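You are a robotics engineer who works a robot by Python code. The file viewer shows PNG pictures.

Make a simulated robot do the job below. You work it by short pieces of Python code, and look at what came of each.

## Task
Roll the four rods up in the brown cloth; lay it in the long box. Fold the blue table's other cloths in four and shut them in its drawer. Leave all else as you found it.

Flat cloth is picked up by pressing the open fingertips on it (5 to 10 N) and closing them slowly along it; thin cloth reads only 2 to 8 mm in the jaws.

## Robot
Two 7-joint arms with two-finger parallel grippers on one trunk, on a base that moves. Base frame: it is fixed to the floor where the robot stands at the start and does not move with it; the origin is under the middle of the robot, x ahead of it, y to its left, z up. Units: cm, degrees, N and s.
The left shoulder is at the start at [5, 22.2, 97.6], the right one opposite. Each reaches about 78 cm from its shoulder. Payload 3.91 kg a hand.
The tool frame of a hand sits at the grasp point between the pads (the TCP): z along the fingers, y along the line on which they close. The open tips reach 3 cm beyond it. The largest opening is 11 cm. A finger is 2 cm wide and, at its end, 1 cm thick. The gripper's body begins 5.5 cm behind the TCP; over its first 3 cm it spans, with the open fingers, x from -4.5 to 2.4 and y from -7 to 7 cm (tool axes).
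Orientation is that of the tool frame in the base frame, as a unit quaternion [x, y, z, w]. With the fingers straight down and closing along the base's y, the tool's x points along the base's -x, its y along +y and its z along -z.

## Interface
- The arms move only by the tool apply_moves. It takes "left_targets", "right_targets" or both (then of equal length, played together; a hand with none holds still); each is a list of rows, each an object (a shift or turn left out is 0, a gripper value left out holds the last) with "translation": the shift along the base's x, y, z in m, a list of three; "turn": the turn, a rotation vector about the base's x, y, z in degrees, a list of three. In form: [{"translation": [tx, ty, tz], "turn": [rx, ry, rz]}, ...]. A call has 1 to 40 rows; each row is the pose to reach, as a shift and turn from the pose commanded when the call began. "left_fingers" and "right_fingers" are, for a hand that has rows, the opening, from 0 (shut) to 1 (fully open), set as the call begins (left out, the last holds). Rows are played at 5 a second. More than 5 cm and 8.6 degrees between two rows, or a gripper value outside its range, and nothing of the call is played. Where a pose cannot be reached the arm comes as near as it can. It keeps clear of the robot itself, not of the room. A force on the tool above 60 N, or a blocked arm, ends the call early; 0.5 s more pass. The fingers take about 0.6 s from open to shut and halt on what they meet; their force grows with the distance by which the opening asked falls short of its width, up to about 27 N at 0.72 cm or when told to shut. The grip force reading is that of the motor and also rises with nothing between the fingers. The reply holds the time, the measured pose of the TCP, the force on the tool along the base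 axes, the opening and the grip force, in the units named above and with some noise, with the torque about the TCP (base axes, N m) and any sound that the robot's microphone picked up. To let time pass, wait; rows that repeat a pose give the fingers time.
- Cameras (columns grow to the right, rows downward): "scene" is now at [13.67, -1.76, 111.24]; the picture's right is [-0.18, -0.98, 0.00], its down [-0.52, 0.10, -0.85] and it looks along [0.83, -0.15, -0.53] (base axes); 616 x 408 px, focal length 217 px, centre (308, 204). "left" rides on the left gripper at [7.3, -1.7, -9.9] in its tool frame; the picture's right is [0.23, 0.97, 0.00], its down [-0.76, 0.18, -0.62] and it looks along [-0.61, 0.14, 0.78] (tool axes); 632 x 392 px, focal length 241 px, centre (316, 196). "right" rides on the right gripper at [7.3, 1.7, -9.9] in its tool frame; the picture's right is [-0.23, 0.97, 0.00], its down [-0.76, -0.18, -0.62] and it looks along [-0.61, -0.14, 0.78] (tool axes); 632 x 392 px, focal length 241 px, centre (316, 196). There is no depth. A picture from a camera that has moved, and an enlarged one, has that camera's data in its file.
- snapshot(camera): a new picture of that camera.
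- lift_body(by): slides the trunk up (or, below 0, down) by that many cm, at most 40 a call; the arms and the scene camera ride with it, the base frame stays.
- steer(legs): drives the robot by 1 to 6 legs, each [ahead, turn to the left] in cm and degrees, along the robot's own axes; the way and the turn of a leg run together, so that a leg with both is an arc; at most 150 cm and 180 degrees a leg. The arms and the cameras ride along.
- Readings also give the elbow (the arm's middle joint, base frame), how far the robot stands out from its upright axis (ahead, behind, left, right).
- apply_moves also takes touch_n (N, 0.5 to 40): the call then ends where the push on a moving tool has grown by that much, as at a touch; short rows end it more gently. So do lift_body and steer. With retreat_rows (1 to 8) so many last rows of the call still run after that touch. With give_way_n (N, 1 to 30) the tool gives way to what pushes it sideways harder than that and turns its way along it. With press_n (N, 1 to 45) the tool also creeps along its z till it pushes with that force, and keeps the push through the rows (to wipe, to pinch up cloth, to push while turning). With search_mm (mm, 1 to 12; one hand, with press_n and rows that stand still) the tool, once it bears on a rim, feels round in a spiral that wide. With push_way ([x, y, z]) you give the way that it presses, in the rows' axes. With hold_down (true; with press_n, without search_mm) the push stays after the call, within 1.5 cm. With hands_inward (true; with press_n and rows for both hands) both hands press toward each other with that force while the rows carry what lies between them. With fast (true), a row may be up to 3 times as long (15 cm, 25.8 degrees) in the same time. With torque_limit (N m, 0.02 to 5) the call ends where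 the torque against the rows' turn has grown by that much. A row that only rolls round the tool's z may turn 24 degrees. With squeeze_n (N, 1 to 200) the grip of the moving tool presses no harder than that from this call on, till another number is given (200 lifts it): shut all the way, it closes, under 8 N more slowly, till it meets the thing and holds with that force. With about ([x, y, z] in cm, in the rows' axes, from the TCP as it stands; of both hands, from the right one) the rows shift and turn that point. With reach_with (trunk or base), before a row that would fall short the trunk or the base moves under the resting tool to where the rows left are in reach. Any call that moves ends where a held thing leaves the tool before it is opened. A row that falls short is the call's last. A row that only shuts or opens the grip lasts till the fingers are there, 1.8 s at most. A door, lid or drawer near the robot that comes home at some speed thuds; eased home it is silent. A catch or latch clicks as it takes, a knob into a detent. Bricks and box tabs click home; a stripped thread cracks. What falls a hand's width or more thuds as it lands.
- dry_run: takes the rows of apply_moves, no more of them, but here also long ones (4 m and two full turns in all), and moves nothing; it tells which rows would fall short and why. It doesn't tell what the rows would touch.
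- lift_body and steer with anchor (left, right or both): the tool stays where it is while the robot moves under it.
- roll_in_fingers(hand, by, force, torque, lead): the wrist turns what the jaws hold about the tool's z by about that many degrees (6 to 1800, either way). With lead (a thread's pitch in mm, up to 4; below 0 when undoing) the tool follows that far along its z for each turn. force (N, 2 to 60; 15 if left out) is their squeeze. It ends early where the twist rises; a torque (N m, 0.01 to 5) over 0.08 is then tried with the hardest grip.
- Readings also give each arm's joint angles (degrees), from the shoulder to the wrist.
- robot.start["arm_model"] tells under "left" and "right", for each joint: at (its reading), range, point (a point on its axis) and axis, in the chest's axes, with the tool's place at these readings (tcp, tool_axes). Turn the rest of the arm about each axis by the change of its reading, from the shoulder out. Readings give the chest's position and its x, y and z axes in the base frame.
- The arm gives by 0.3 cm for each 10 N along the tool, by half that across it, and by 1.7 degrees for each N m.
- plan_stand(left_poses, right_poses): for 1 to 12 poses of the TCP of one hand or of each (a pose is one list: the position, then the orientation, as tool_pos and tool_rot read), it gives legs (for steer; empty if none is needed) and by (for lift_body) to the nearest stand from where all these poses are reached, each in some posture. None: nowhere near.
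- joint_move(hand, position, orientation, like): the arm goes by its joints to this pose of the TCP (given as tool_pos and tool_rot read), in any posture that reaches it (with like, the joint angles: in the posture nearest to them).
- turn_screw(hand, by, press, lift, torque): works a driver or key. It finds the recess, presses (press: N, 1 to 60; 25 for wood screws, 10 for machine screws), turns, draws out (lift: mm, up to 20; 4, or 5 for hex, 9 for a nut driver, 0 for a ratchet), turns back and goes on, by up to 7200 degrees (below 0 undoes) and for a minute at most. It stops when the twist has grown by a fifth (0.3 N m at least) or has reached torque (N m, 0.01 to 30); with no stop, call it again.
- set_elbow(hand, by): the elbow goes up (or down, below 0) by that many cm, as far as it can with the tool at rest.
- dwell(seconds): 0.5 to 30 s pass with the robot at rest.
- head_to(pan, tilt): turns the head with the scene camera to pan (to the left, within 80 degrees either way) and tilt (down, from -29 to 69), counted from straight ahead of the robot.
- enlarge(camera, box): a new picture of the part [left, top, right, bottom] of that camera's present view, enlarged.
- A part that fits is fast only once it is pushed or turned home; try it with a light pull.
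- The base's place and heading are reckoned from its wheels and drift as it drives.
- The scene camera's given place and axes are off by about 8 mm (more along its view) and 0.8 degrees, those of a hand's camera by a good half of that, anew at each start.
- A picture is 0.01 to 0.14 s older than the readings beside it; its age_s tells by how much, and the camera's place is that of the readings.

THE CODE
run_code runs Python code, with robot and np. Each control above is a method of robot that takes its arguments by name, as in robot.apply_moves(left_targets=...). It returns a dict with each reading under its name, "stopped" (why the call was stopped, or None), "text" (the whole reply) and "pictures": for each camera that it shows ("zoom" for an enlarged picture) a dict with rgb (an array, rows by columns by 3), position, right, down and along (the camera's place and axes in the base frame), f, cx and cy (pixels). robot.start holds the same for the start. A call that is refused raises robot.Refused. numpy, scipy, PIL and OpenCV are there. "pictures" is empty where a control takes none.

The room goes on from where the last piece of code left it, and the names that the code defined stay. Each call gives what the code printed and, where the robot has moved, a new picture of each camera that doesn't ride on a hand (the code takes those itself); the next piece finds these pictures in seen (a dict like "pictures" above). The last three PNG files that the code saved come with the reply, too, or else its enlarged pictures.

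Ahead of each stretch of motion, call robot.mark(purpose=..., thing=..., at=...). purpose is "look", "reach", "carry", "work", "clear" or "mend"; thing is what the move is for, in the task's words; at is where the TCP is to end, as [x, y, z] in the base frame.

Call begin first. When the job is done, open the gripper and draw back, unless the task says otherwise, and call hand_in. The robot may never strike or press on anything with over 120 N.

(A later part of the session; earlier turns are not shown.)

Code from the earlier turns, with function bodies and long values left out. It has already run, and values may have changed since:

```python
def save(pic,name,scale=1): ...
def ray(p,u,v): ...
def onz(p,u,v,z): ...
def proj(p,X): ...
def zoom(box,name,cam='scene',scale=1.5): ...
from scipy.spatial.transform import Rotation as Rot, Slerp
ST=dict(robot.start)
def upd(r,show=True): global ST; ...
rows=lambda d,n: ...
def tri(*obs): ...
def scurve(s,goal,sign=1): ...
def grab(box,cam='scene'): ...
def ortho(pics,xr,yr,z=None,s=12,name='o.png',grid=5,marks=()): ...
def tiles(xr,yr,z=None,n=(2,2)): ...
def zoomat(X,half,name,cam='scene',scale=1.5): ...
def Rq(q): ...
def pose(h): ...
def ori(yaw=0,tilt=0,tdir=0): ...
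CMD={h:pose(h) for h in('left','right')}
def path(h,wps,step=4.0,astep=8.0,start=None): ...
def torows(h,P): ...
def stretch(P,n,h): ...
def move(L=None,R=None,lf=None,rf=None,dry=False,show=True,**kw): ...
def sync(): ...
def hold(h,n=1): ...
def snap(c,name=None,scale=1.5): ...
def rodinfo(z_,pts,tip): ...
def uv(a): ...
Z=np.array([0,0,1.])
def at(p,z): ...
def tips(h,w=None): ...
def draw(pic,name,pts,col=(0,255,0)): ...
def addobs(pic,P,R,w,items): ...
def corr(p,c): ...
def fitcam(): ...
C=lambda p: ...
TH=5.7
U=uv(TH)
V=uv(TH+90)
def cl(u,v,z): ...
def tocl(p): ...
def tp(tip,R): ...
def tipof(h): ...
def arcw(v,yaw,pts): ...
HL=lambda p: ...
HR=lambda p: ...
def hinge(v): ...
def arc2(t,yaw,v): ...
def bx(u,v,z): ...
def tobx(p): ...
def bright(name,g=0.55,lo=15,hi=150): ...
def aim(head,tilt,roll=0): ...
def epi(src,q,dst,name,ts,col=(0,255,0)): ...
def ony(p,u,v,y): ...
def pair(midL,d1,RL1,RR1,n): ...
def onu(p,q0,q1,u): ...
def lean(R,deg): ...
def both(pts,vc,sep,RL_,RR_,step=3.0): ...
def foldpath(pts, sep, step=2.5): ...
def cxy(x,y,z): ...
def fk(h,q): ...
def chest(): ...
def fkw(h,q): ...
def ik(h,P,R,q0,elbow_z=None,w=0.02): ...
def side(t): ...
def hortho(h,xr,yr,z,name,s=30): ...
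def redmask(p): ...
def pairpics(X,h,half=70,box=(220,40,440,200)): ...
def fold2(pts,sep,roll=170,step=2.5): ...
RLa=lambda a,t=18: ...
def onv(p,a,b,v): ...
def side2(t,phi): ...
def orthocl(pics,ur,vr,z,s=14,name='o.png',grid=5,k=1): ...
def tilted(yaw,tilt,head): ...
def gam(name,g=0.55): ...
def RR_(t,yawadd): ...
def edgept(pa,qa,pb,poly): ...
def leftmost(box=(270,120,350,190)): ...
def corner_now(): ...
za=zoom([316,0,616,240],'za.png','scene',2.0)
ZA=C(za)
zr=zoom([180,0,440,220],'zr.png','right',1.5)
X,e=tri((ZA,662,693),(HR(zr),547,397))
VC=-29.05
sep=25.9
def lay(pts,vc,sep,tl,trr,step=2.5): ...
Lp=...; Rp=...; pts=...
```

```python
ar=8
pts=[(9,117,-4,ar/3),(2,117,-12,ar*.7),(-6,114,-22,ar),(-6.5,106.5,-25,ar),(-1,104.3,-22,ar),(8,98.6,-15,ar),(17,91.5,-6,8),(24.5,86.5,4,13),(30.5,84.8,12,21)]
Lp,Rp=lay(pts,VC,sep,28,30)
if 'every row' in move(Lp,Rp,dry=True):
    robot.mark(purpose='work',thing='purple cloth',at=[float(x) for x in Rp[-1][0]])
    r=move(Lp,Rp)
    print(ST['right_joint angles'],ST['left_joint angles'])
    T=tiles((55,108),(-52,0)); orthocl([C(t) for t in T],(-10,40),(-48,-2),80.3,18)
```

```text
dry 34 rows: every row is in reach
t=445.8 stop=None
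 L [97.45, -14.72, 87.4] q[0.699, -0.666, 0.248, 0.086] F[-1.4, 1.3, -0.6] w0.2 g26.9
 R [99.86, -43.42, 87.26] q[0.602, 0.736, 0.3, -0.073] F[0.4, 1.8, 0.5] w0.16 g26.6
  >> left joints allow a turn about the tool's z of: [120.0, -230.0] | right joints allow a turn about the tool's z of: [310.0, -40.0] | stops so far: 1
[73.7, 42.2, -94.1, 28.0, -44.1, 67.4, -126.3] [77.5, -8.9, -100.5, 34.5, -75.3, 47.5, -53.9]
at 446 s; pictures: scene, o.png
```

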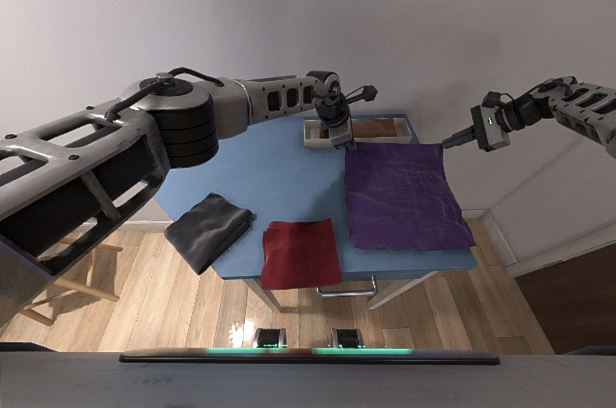

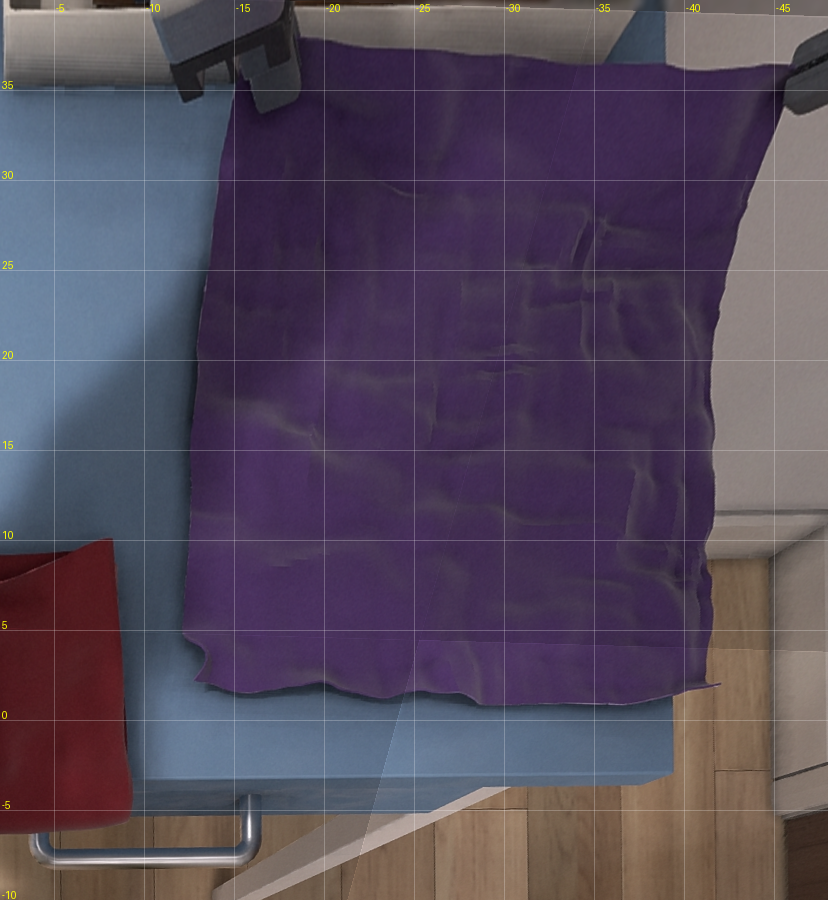

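```python
def fold3(pts,sep,step=2.5,du=0):
    # (u,vc,z,leanL,leanR,tiltL,tiltR)
    L=[];R=[];sl=CMD['left'];sr=CMD['right']
    for u,vc,z,al,ar,il,ir,du in pts:
        a_=tp(cl(u+du,vc+sep/2,z),lean(aim(TH-90,il),al))+(step,); b_=tp(cl(u-du,vc-sep/2,z),lean(aim(TH+90,ir),ar))+(step,)
        n=max(len(path('left',[a_],start=sl)),len(path('right',[b_],start=sr)))
        f=lambda s,w:[(s[0]+(w[0]-s[0])*i/n,Rot.from_rotvec((w[1]*s[1].inv()).as_rotvec()*i/n)*s[1]) for i in range(1,n+1)]
        L+=f(sl,a_); R+=f(sr,b_); sl=L[-1]; sr=R[-1]
    return L,R
sync(); V2=-28.3
pts=[(27.5,-28.8,88.3,14,22,27,29,0),(22.5,-28.5,91.2,17,24,26,28,0.1),(17,V2,91.7,21,26,24,27,0.2),(11.5,V2,89.6,26,30,22,25,0.3),(6.8,V2,85.8,31,34,20,23,0.4),(4.0,V2,82.9,35,38,18,22,0.45)]
Lp,Rp=fold3(pts,sep)
if 'every row' in move(Lp,Rp,dry=True):
    robot.mark(purpose='work',thing='purple cloth',at=[float(x) for x in Rp[-1][0]])
    r=move(Lp,Rp)
    print(ST['right_joint angles'],ST['left_joint angles'])
    T=tiles((55,95),(-52,0)); orthocl([C(t) for t in T],(-10,25),(-48,-2),80.3,18)
    pl=snap('left','l.png',1.4); pr=snap('right','r.png',1.4)
```

```text
dry 16 rows: every row is in reach
t=449.7 stop=None
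 L [70.34, -17.26, 85.26] q[-0.667, 0.668, -0.307, 0.12] F[1.3, 2.3, 0.0] w0.2 g26.9
 R [72.25, -45.14, 85.13] q[0.578, 0.729, 0.358, 0.081] F[0.8, 1.4, 1.4] w0.16 g27.4
  >> left joints allow a turn about the tool's z of: [230.0, -150.0] | right joints allow a turn about the tool's z of: [360.0, -50.0] | stops so far: 1
[81.2, 104.8, -123.9, 114.4, -53.5, 16.3, -132.6] [88.2, -12.9, -125.2, 109.2, -145.4, 70.8, 51.3]
at 450 s; pictures: scene, o.png, l.png, r.png
```

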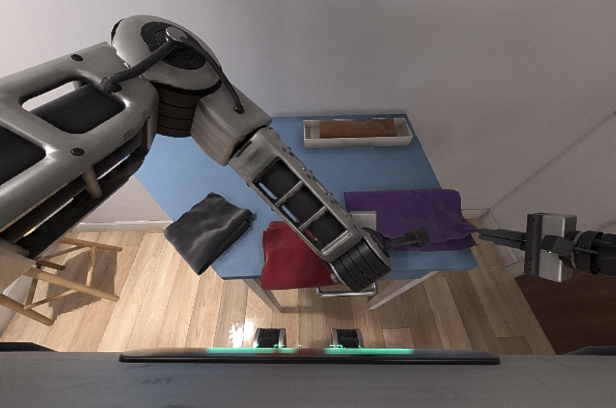

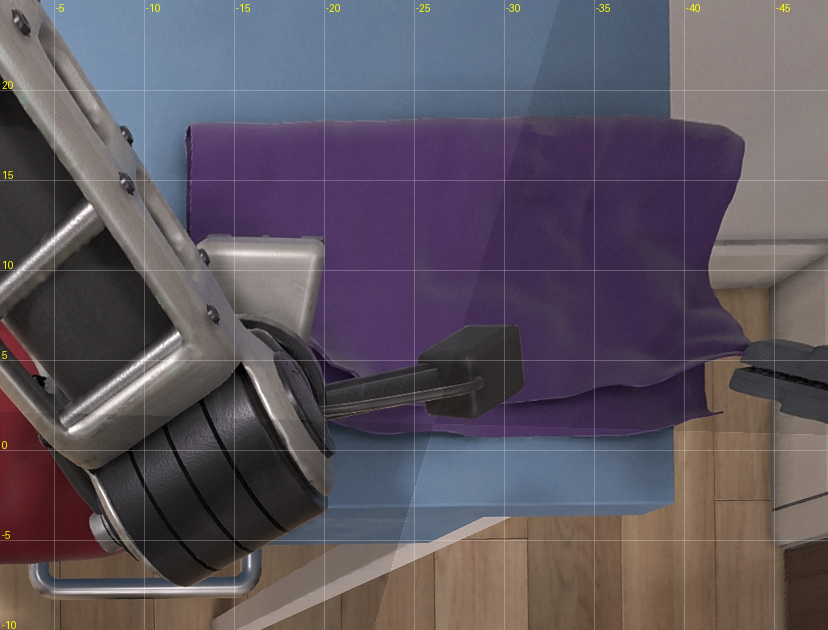

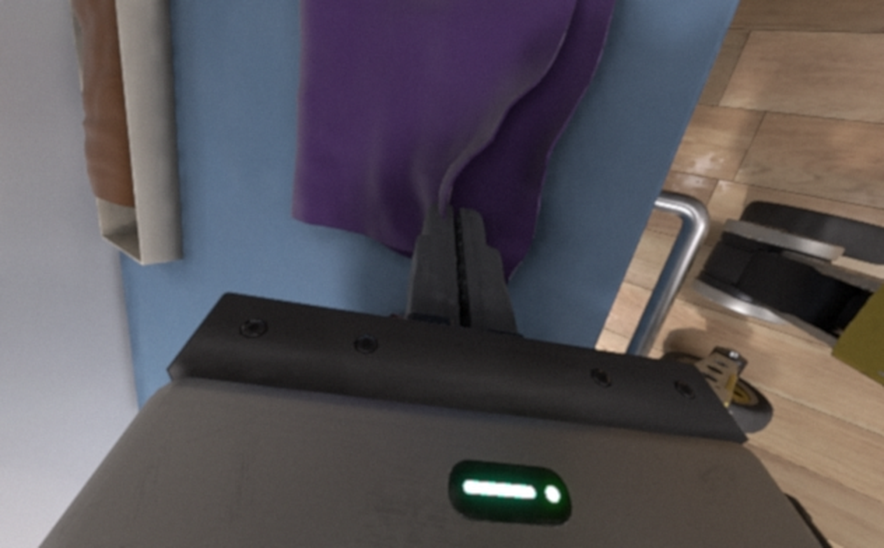

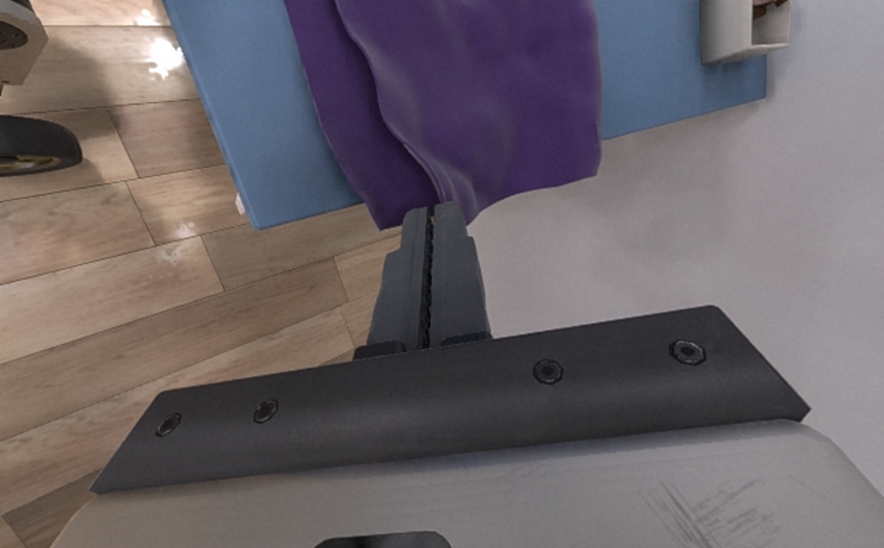

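```python
sync()
L1,R1=fold3([(2.9,V2,81.8,38,42,18,22,0.45)],sep,step=1.5)
tl=cl(3.35,V2+sep/2,81.8); tr=cl(2.45,V2-sep/2,81.8)
RRa=lambda a,t: lean(aim(TH+90,t),a)
L2=[L1[-1]]*2+path('left',[tp(tl-2.8*U+0.9*V+0.5*Z,RLa(34,19))+(1.5,),tp(tl-4.0*U+1.5*V+3.5*Z,RLa(27,22))+(2.5,)],start=L1[-1])
R2=[R1[-1]]*2+path('right',[tp(tr-2.2*U-1.5*V+0.4*Z,RRa(38,25))+(1.5,),tp(tr-2.8*U-3.5*V+2.5*Z,RRa(30,30))+(2.5,)],start=R1[-1])
print(len(L2),len(R2))
if 'every row' in move(L1+L2,R1+stretch(R2,len(L2),'right') if len(R2)!=len(L2) else R1+R2,dry=True):
    robot.mark(purpose='work',thing='purple cloth',at=[float(x) for x in R1[-1][0]])
    r=move(L1,R1)
    robot.mark(purpose='clear',thing='purple cloth',at=[float(x) for x in R2[-1][0]])
    r=move(L2,R2,lf=0.15,rf=0.15)
    print(ST['right_joint angles'],ST['left_joint angles'])
    T=tiles((55,95),(-52,0)); orthocl([C(t) for t in T],(-10,25),(-48,-2),80.4,18)
    pl=snap('left','l.png',1.4); pr=snap('right','r.png',1.4)
```

```text
6 6
dry 8 rows: every row is in reach
t=450.6 stop=None
 L [69.2, -17.29, 84.07] q[-0.657, 0.664, -0.327, 0.141] F[2.7, 2.0, 0.9] w0.2 g27.2
 R [70.96, -45.18, 83.84] q[0.565, 0.725, 0.38, 0.106] F[0.3, 0.0, 1.1] w0.16 g27.2
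  >> left joints allow a turn about the tool's z of: [230.0, -140.0] | right joints allow a turn about the tool's z of: [360.0, -40.0] | stops so far: 1
t=452.8 stop=None
 L [65.51, -15.91, 87.76] q[0.676, -0.674, 0.292, -0.049] F[0.8, 1.7, -1.7] w1.68 g0.0
 R [69.07, -49.27, 86.56] q[0.576, 0.738, 0.351, -0.016] F[0.3, 0.4, 1.1] w1.64 g0.0
  >> left joints allow a turn about the tool's z of: [250.0, -160.0] | right joints allow a turn about the tool's z of: [360.0, -40.0] | stops so far: 1
[87.2, 110.3, -122.3, 105.6, -47.1, 41.7, -138.5] [86.2, -5.9, -119.1, 121.2, -145.3, 73.5, 50.5]
at 453 s; pictures: scene, o.png, l.png, r.png
```

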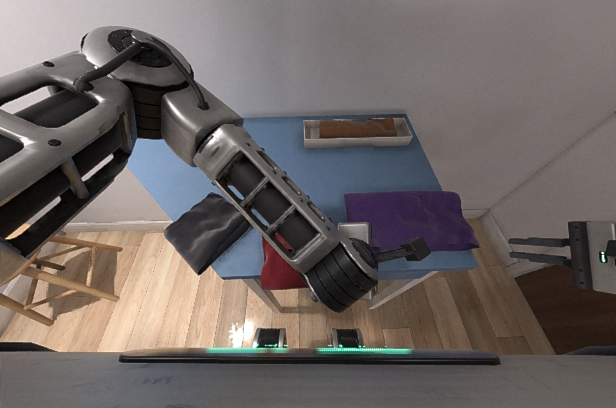

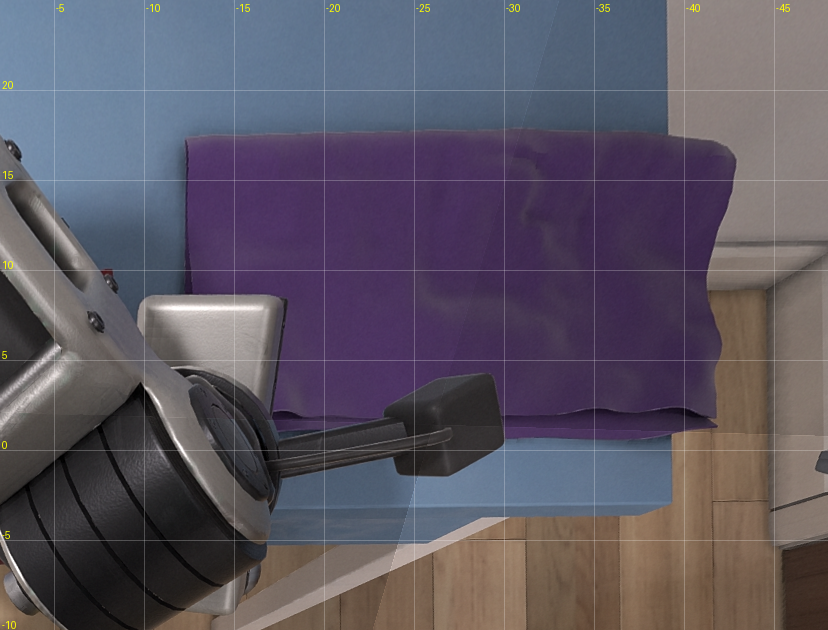

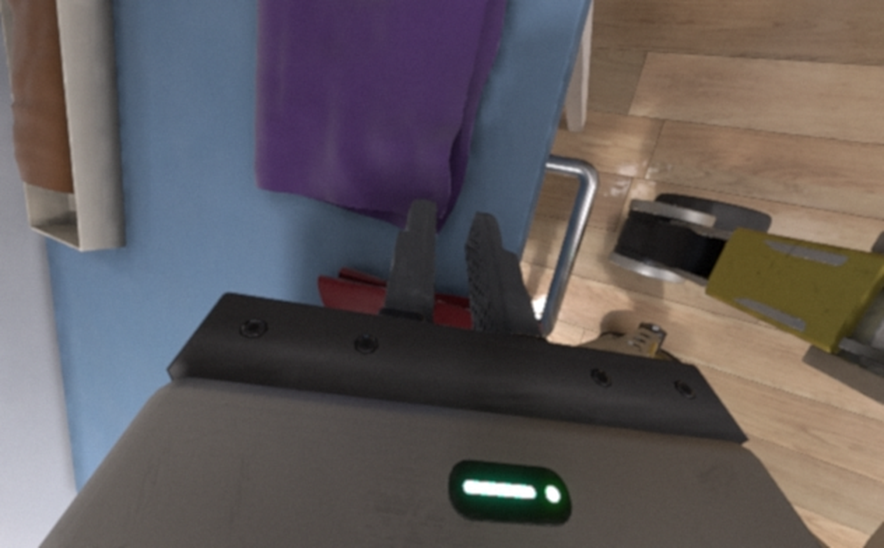

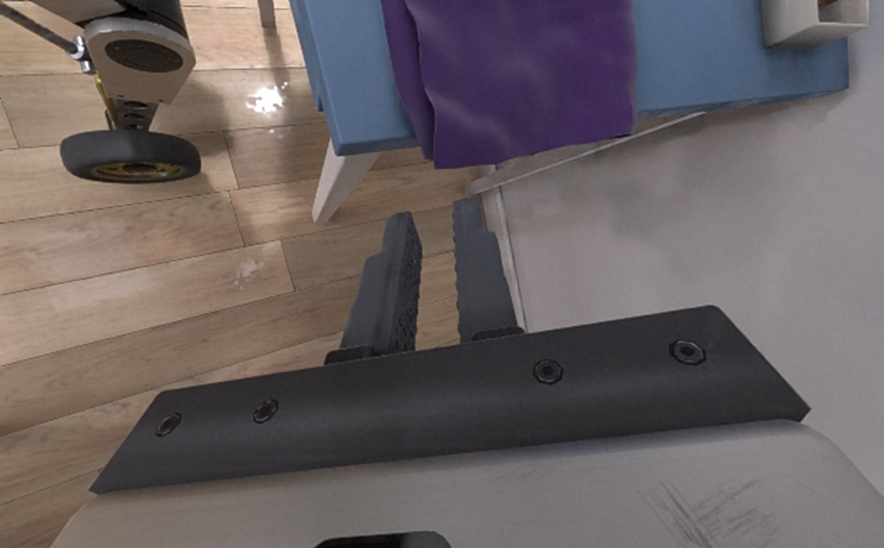

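```python
sync(); UG=9.3
RLw=tilted(TH+60,30,TH-40)
LA=path('left',[tp(cl(-1,-10,91),RLa(18,22))+(3.5,),tp(cl(0,8,95),tilted(TH+78,24,TH-45))+(4,),tp(cl(0,28,95),RLw)+(4,)])
RA=path('right',[tp(cl(4,-47,84.5),Rot.from_rotvec((side2(66,18)*CMD['right'][1].inv()).as_rotvec()*0.5)*CMD['right'][1])+(3,),tp(cl(UG,-46,80.4),side2(66,18))+(3,)],astep=8.4)
RB=path('right',[tp(cl(UG,-42.5,79.8),side2(72,18))+(2,),tp(cl(UG,-40.0,79.9),side2(78,18))+(1.5,)],start=RA[-1])
print(len(LA),len(RA))
if 'every row' in move(LA+[LA[-1]]*len(RB),stretch(RA,len(LA),'right')+RB if len(RA)<len(LA) else RA+RB,dry=True):
    robot.mark(purpose='reach',thing='purple cloth',at=[float(x) for x in RB[-1][0]])
    r=move(LA,RA,rf=0.52)
    print(ST['right_joint angles'],ST['left_joint angles'])
    pl=snap('left','l.png',1.5); pr=snap('right','r.png',1.5); PL1,PR1=pl,pr
    T=tiles((55,95),(-52,0)); orthocl([C(t) for t in T],(-10,25),(-48,-2),80.4,18)
```

```text
14 16
dry 20 rows: left hand would fall short: row 7, 8, 9, 10, 11, 12, 13, 14, 15, 16, 17, 18, 19, 20 (row 7: joint 4 at its end (1 is at the shoulder); short by 3.4 cm and 2.0 degrees; the last pose is in reach with the trunk moved by 5.0 cm; with reach_with the robot looks for a place from which the rows are in reach)
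at 453 s; pictures: scene
```

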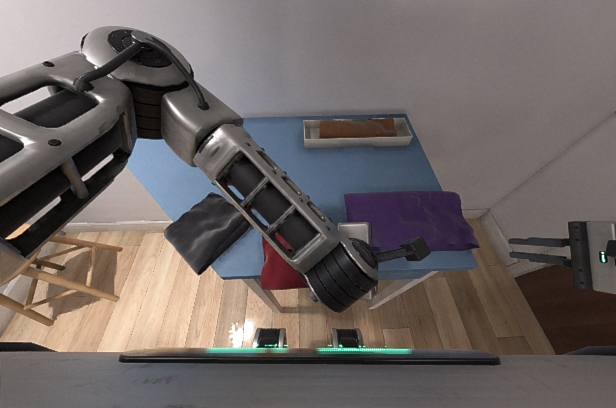

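```python
RLw=tilted(TH+60,15,TH-50)
LA=path('left',[tp(cl(3,-9,89),RLa(12,20))+(3.0,),tp(cl(7,8,90),tilted(TH+78,14,TH-70))+(3.0,),tp(cl(6,29,90.5),RLw)+(3.0,)])
print(len(LA),len(RA))
n=max(len(LA),len(RA)); LA=stretch(LA,n,'left'); RA=stretch(RA,n,'right')
if 'every row' in move(LA+[LA[-1]]*len(RB),RA+RB,dry=True):
    robot.mark(purpose='reach',thing='purple cloth',at=[float(x) for x in RB[-1][0]])
    r=move(LA,RA,rf=0.52)
    print(ST['right_joint angles'],ST['left_joint angles'])
    pl=snap('left','l.png',1.5); pr=snap('right','r.png',1.5); PL1,PR1=pl,pr
    T=tiles((55,95),(-52,0)); orthocl([C(t) for t in T],(-10,25),(-48,-2),80.4,18)
```

```text
16 16
dry 20 rows: every row is in reach
t=456.5 stop=None
 L [68.69, 26.94, 93.41] q[-0.538, 0.833, -0.129, 0.027] F[0.0, -0.2, -0.9] w1.68 g0.1
 R [79.37, -50.6, 81.5] q[0.831, -0.046, 0.108, -0.544] F[0.1, 1.3, 1.0] w5.64 g0.0
  >> left joints allow a turn about the tool's z of: [90.0, -250.0] | right joints allow a turn about the tool's z of: [230.0, -120.0] | stops so far: 1
[57.8, 62.1, -122.6, 37.9, 16.8, 88.3, -58.3] [108.3, 92.5, -121.3, 129.9, -96.0, 65.8, -80.5]
at 457 s; pictures: scene, l.png, r.png, o.png
```

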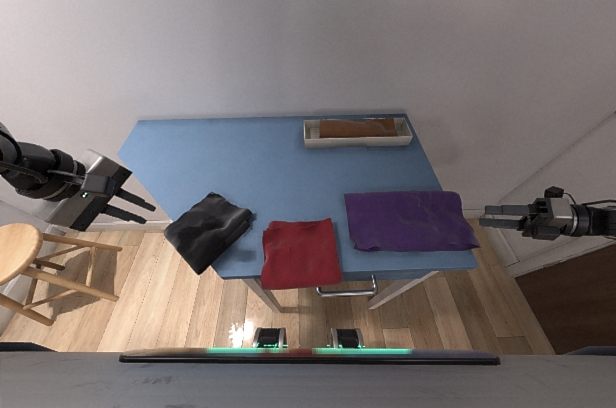

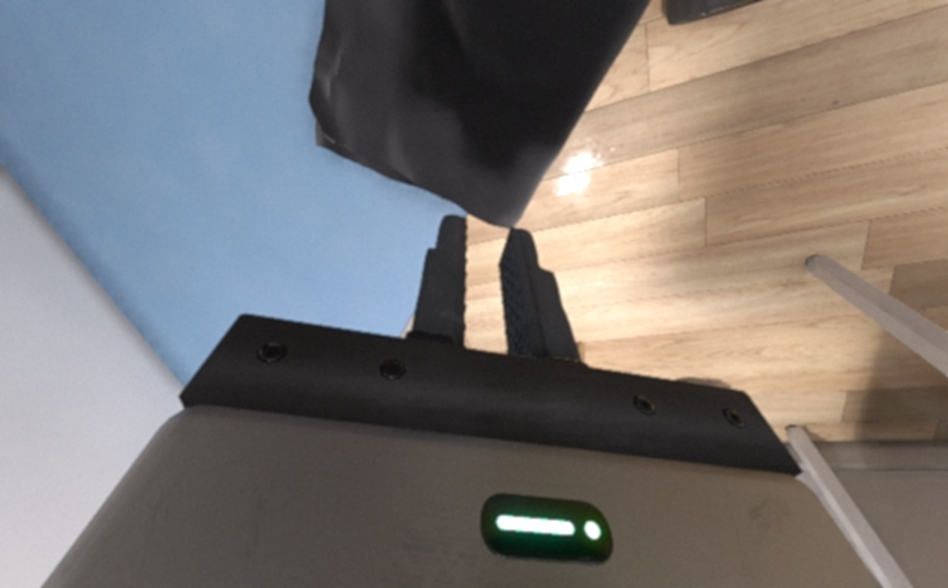

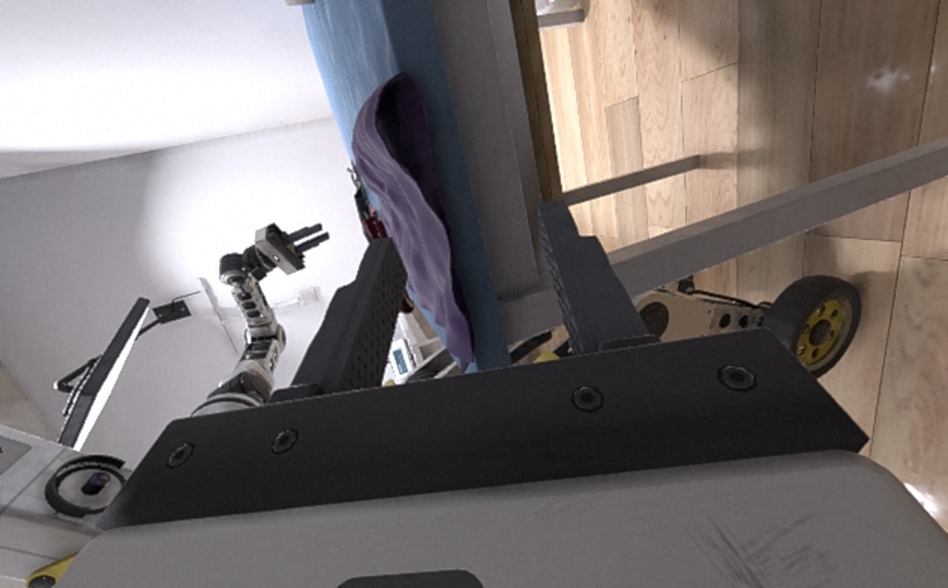

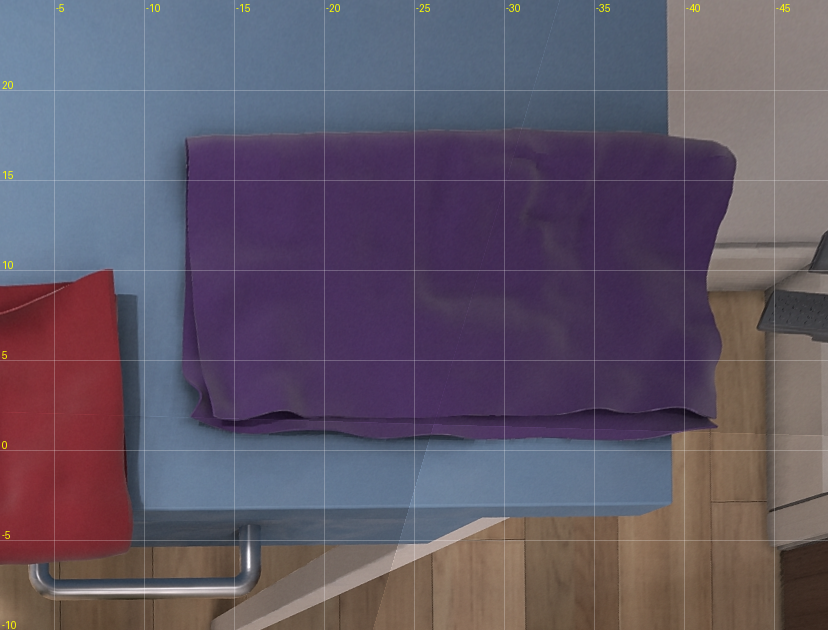

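```python
zr=zoom([215,35,385,255],'zr.png','right',1.8); gam('zr.png',0.6)
z1=zoomat(np.array([79,-43,80]),40,'z1.png'); gam('z1.png',0.6)
```

```text
at 457 s; pictures: zr.png, z1.png
```

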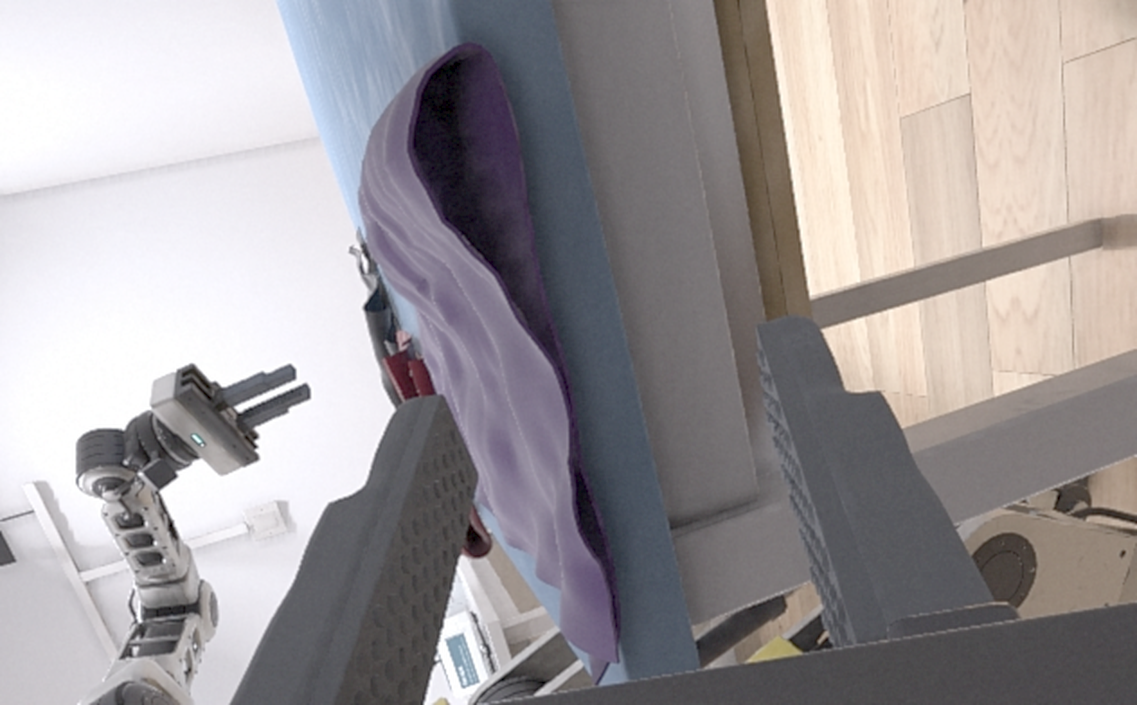

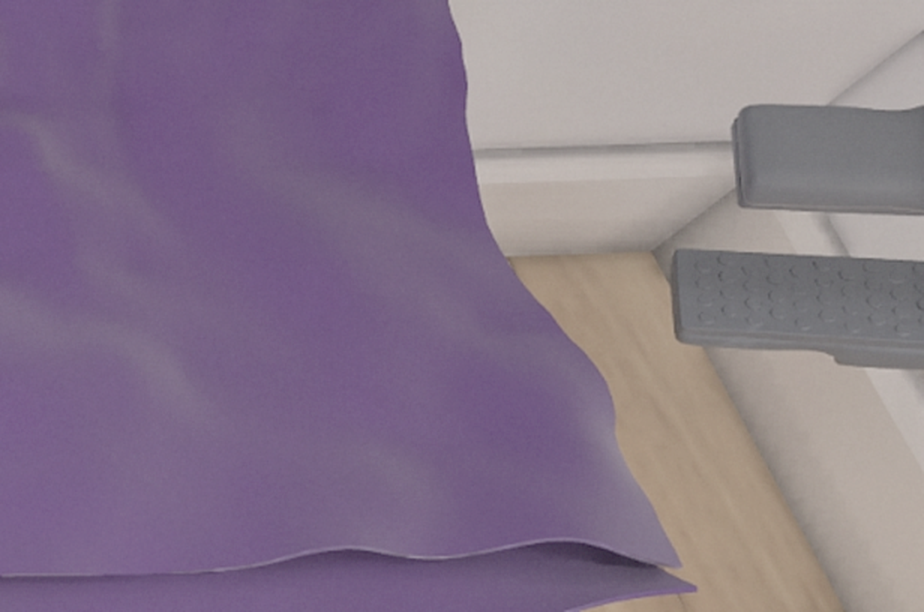

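```python
ZR=HR(zr); Z1=C(z1)
rim=[(448,0),(462,50),(468,100),(474,160),(485,220),(510,265),(555,320),(600,375),(615,420),(620,460),(680,565)]
for q in [(412,150),(440,215),(495,275),(550,360),(572,430),(575,500)]:
    X,e=edgept(ZR,q,Z1,rim); print(q,tocl(X),e)
for q in [(525,200),(545,300),(570,400)]: print('lower',[tocl(onv(ZR,*q,v_)) for v_ in(-41,-42)])
print('table lower edge',[tocl(onz(ZR,*q,77.5)) for q in [(555,10),(625,330),(690,650)]],[tocl(onv(ZR,*q,-39.4)) for q in [(555,10),(625,330),(690,650)]])
print('table top edge',[tocl(onv(ZR,*q,-39.4)) for q in [(455,10),(590,660)]])
```

```text
(412, 150) [ 14.73 -41.61  82.  ] 0.25
(440, 215) [ 13.6  -41.38  81.91] 0.01
(495, 275) [ 12.09 -41.51  81.06] 0.01
(550, 360) [  9.9  -41.39  80.26] 0.0
(572, 430) [  8.13 -41.65  80.2 ] 0.01
(575, 500) [  6.41 -41.76  80.58] 0.01
lower [array([ 13.55, -41.  ,  79.83]), array([ 13.49, -42.  ,  80.09])]
lower [array([ 11.27, -41.  ,  79.93]), array([ 11.32, -42.  ,  80.18])]
lower [array([  8.75, -41.  ,  79.91]), array([  8.94, -42.  ,  80.16])]
table lower edge [array([ 17.76, -39.12,  77.5 ]), array([  9.9, -39.3,  77.5]), array([ -0.49, -39.05,  77.5 ])] [array([ 17.68, -39.4 ,  77.6 ]), array([  9.91, -39.4 ,  77.53]), array([ -0.28, -39.4 ,  77.62])]
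table top edge [array([ 17.98, -39.4 ,  80.  ]), array([  0.66, -39.4 ,  80.82])]
at 457 s; pictures: none, as the robot has not moved
```

```python
sync(); UG=9.0; VE=-39.72; PH=14
RB=path('right',[tp(cl(UG,-42.5,80.2),side2(68,15))+(2,),tp(cl(UG,VE,80.3),side2(70,PH))+(1.4,)])
arc=[(0.65,83,56),(3.0,86.8,38),(7.2,89.9,20),(12.6,91.2,2),(17.9,90.4,-14),(21.9,87.4,-26),(23.9,84.4,-34)]
RC=path('right',[tp(cl(UG,VE+dv,z),side2(t,PH))+(2.5,) for dv,z,t in arc],start=RB[-1])
if 'every row' in move(None,RB+RC,dry=True):
    robot.mark(purpose='reach',thing='purple cloth',at=[float(x) for x in RB[-1][0]])
    r=move(None,RB,show=False); print(r['stopped'])
    r=move(None,hold('right',1),rf=0.0)
    zr=zoom([200,30,420,210],'zr.png','right',1.4); gam('zr.png',0.6)
    z1=zoomat(np.array([79,-40,80]),45,'z1.png'); gam('z1.png',0.6)
```

```text
dry 23 rows: every row is in reach
None
t=458.5 stop=None
 L [68.65, 26.91, 93.42] q[-0.538, 0.833, -0.127, 0.028] F[0.1, 0.0, -1.0] w1.68 g0.0
 R [78.6, -44.59, 81.45] q[0.816, -0.031, 0.07, -0.573] F[-0.5, -0.5, 1.8] w0.28 g27.3
  >> right joints allow a turn about the tool's z of: [230.0, -120.0] | stops so far: 1
at 459 s; pictures: scene, zr.png, z1.png
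```

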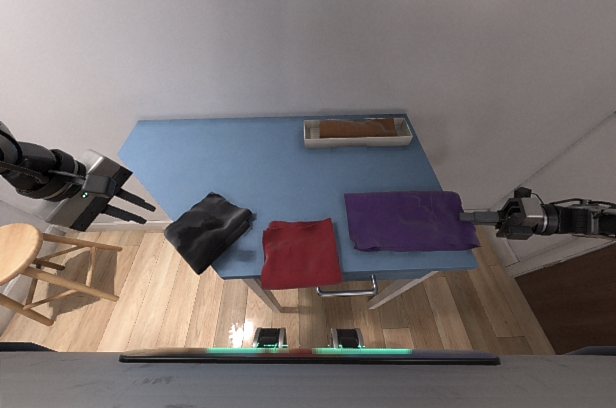

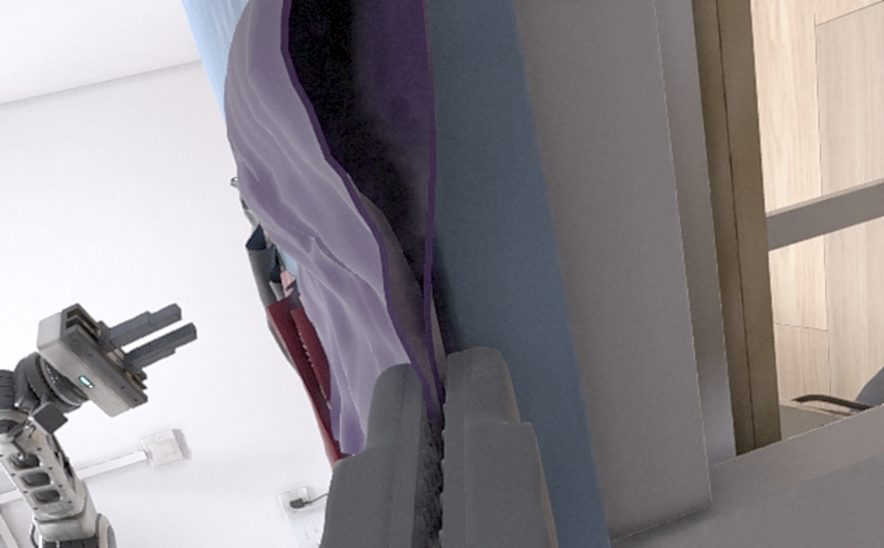

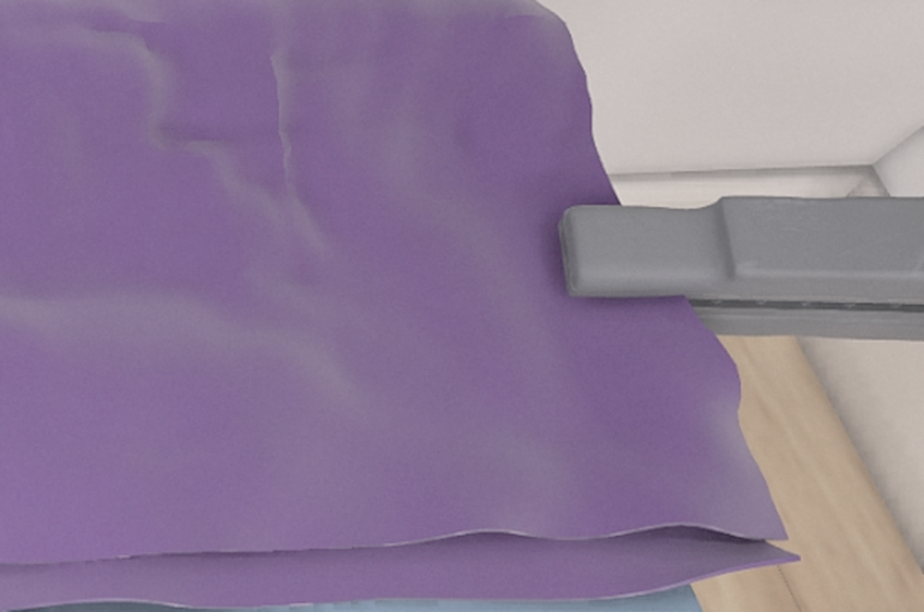

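```python
sync()
RC=path('right',[tp(cl(UG,VE+dv,z),side2(t,PH))+(2.5,) for dv,z,t in arc])
robot.mark(purpose='work',thing='purple cloth',at=[float(x) for x in RC[-1][0]])
r=move(None,RC)
print(ST['right_joint angles'])
pr=snap('right','r.png',1.5); gam('r.png',0.7)
z1=zoomat(np.array([77,-20,82]),65,'z1.png'); gam('z1.png',0.7)
```

```text
t=462.7 stop=None
 L [68.7, 26.93, 93.37] q[-0.538, 0.833, -0.126, 0.027] F[-0.5, 0.6, -0.4] w1.68 g0.0
 R [75.79, -16.26, 86.69] q[0.946, 0.083, 0.128, 0.285] F[1.0, -0.2, 1.7] w0.28 g27.5
  >> right joints allow a turn about the tool's z of: [80.0, -270.0] | stops so far: 1
[89.4, 10.7, -121.1, 108.3, -110.1, 96.2, 96.4]
at 463 s; pictures: scene, r.png, z1.png
```

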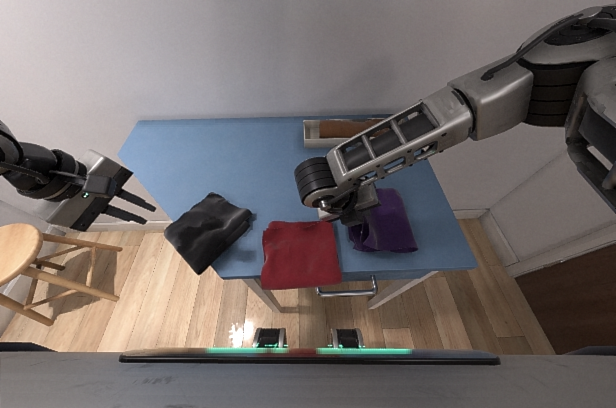

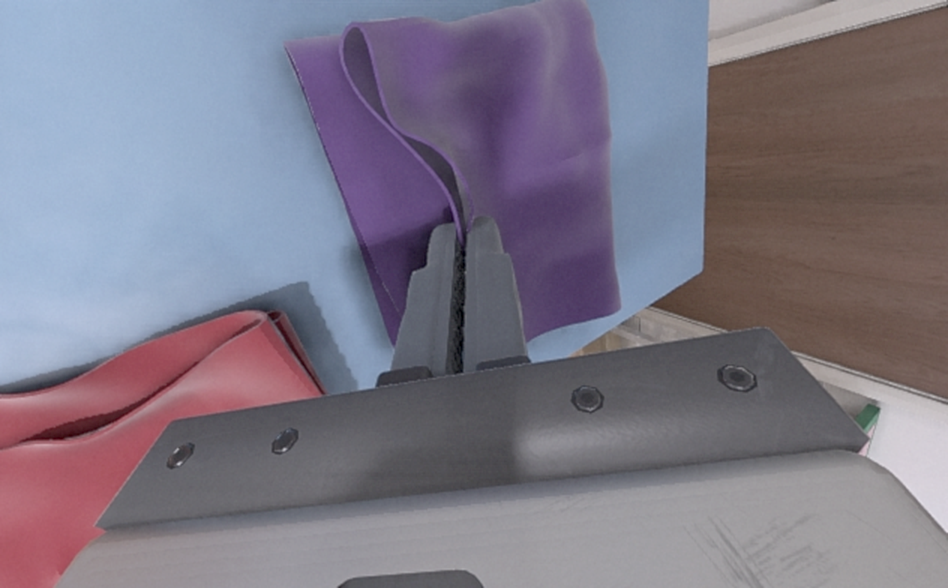

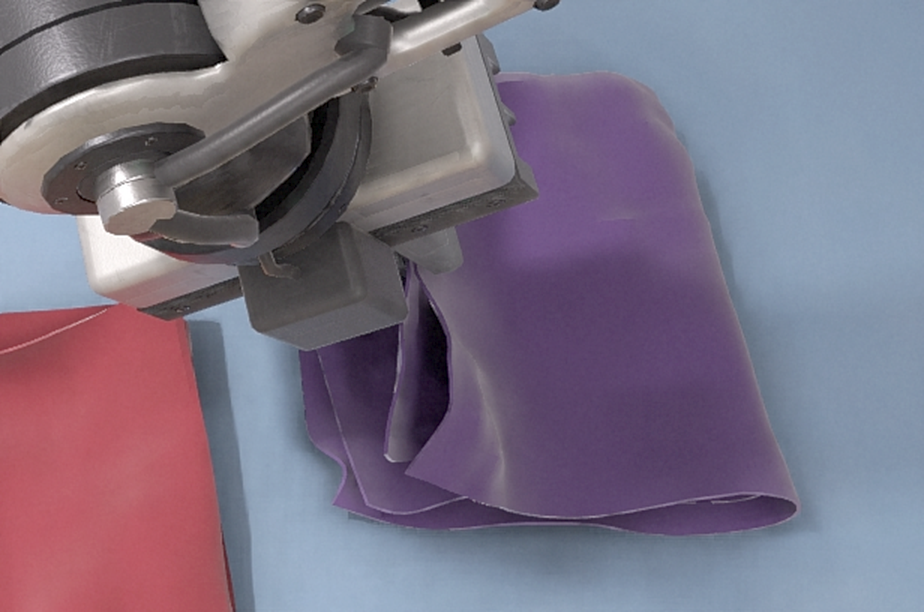

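```python
sync()
RS=side2(-39,PH)
R1=path('right',[tp(cl(UG,VE+25.2,83.4),side2(-37,PH))+(2,),tp(cl(UG,VE+25.5,82.1),RS)+(2,)])
R2=[R1[-1]]*2+path('right',[tp(cl(UG+0.3,VE+27.6,82.7),RS)+(1.5,),tp(cl(UG+0.6,VE+28.3,86),side2(-30,10))+(2.5,)],start=R1[-1])
if 'every row' in move(None,R1+R2,dry=True):
    robot.mark(purpose='work',thing='purple cloth',at=[float(x) for x in R1[-1][0]])
    r=move(None,R1)
    robot.mark(purpose='clear',thing='purple cloth',at=[float(x) for x in R2[-1][0]])
    r=move(None,R2,rf=0.13)
    pr=snap('right','r.png',1.5); gam('r.png',0.7)
    T=tiles((58,92),(-38,-5)); orthocl([C(t) for t in T],(-8,22),(-34,-4),81.0,24); gam('o.png',0.7)
```

```text
dry 8 rows: every row is in reach
t=463.7 stop=None
 L [68.69, 26.89, 93.41] q[-0.538, 0.833, -0.126, 0.027] F[-0.2, 0.7, -0.5] w1.68 g0.1
 R [75.58, -14.7, 84.3] q[0.932, 0.087, 0.132, 0.326] F[0.9, 0.6, 0.5] w0.28 g27.0
  >> right joints allow a turn about the tool's z of: [80.0, -270.0] | stops so far: 1
t=465.6 stop=None
 L [68.68, 26.89, 93.4] q[-0.538, 0.833, -0.127, 0.028] F[-0.3, 0.7, -0.7] w1.68 g0.0
 R [76.16, -12.14, 88.63] q[0.96, 0.07, 0.099, 0.253] F[0.8, 0.9, 0.4] w1.48 g0.0
  >> right joints allow a turn about the tool's z of: [80.0, -260.0] | stops so far: 1
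at 466 s; pictures: scene, r.png, o.png
```

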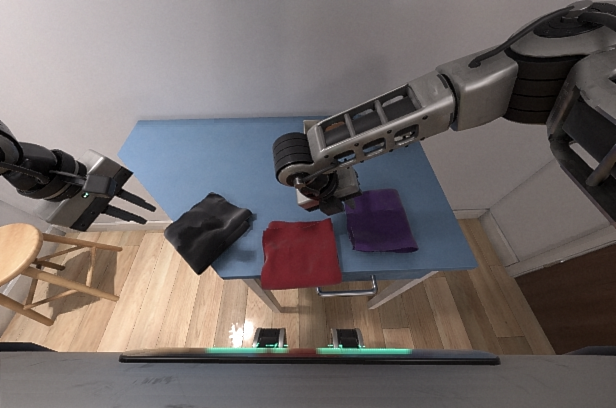

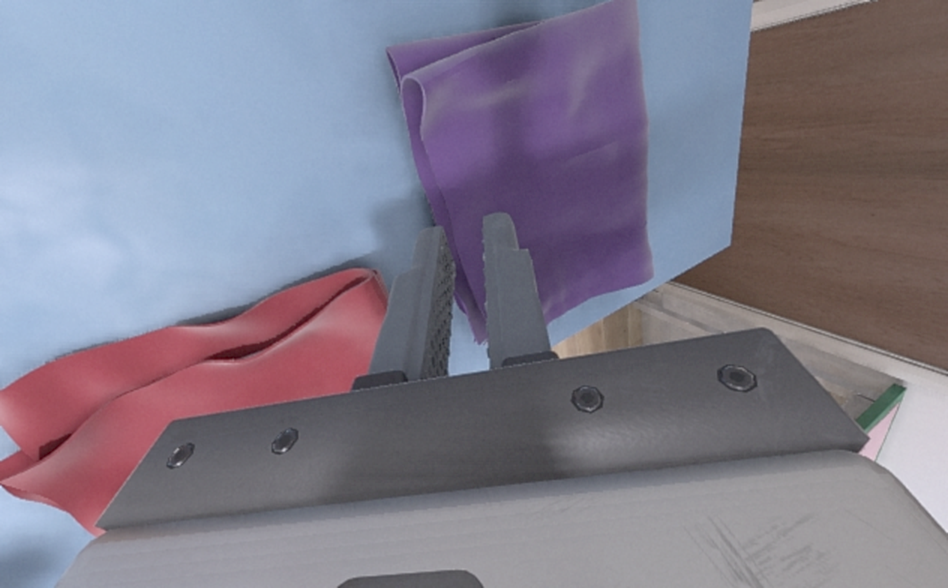

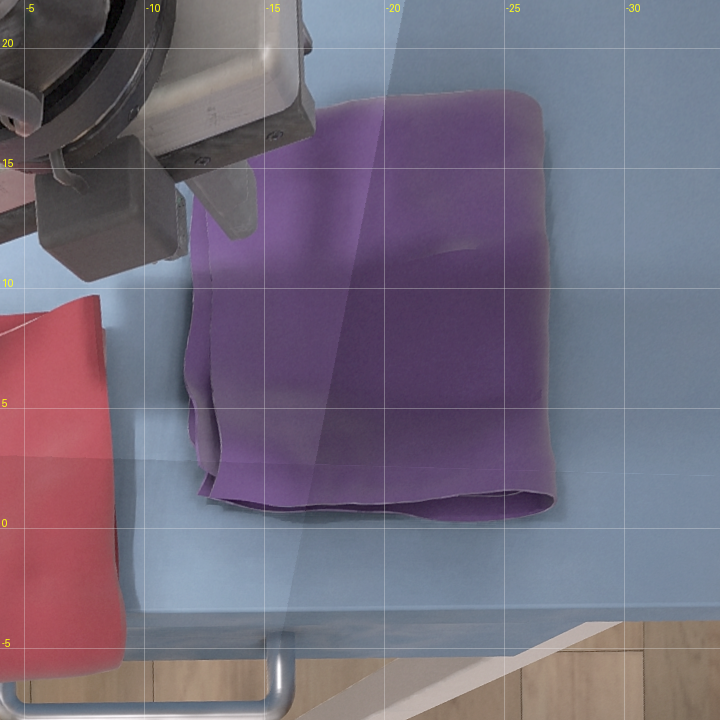

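```python
sync(); pc=(9.2,-19.3); zc=80.5
A=path('right',[tp(cl(9.4,-15,87),Rot.from_rotvec(U*np.radians(-12))*ori(TH-138))+(4,),tp(cl(*pc,84),ori(TH-90))+(3,),tp(cl(*pc,zc),ori(TH-90))+(1.5,)],astep=8.4)
B=[A[-1]]*2+path('right',[tp(cl(9.5,-23,zc),ori(TH-125))+(2,),tp(cl(7.5,-26.5,zc),ori(TH-180))+(2,),tp(cl(1.1,-27,zc),ori(TH-180))+(1.5,)],start=A[-1])
if 'every row' in move(None,A+B,dry=True):
    robot.mark(purpose='reach',thing='purple cloth',at=[float(x) for x in A[-1][0]])
    r=move(None,A,rf=0.7)
    pr=snap('right','r0.png',1.1)
    robot.mark(purpose='carry',thing='purple cloth',at=[float(x) for x in B[-1][0]])
    r=move(None,B,press_n=7)
    print(tocl(tipof('right')),ST['right_joint angles'])
    pr=snap('right','r.png',1.1); PR2=pr
    T=tiles((52,85),(-50,10)); orthocl([C(t) for t in T],(-14,18),(-44,12),80.6,18)
```

```text
dry 34 rows: every row is in reach
t=469.0 stop=None
 L [68.69, 26.89, 93.41] q[-0.538, 0.833, -0.127, 0.028] F[-0.2, 0.6, -0.4] w1.68 g0.0
 R [77.2, -21.46, 83.45] q[0.67, 0.742, -0.001, -0.001] F[1.0, 1.6, 3.3] w7.76 g0.2
  >> right joints allow a turn about the tool's z of: [190.0, -150.0] | stops so far: 1
t=473.2 stop=None
 L [68.67, 26.91, 93.4] q[-0.538, 0.833, -0.127, 0.028] F[-0.1, 0.7, -0.4] w1.68 g0.1
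 R [70.05, -29.79, 83.38] q[0.999, 0.05, 0.003, 0.0] F[3.9, 0.5, 8.0] w7.76 g0.2
  >> right joints allow a turn about the tool's z of: [110.0, -240.0] | stops so far: 1
[  1.25 -26.95  80.38] [76.0, 65.2, -110.3, 127.5, -116.5, 68.2, 66.6]
at 473 s; pictures: scene, r0.png, r.png, o.png
```

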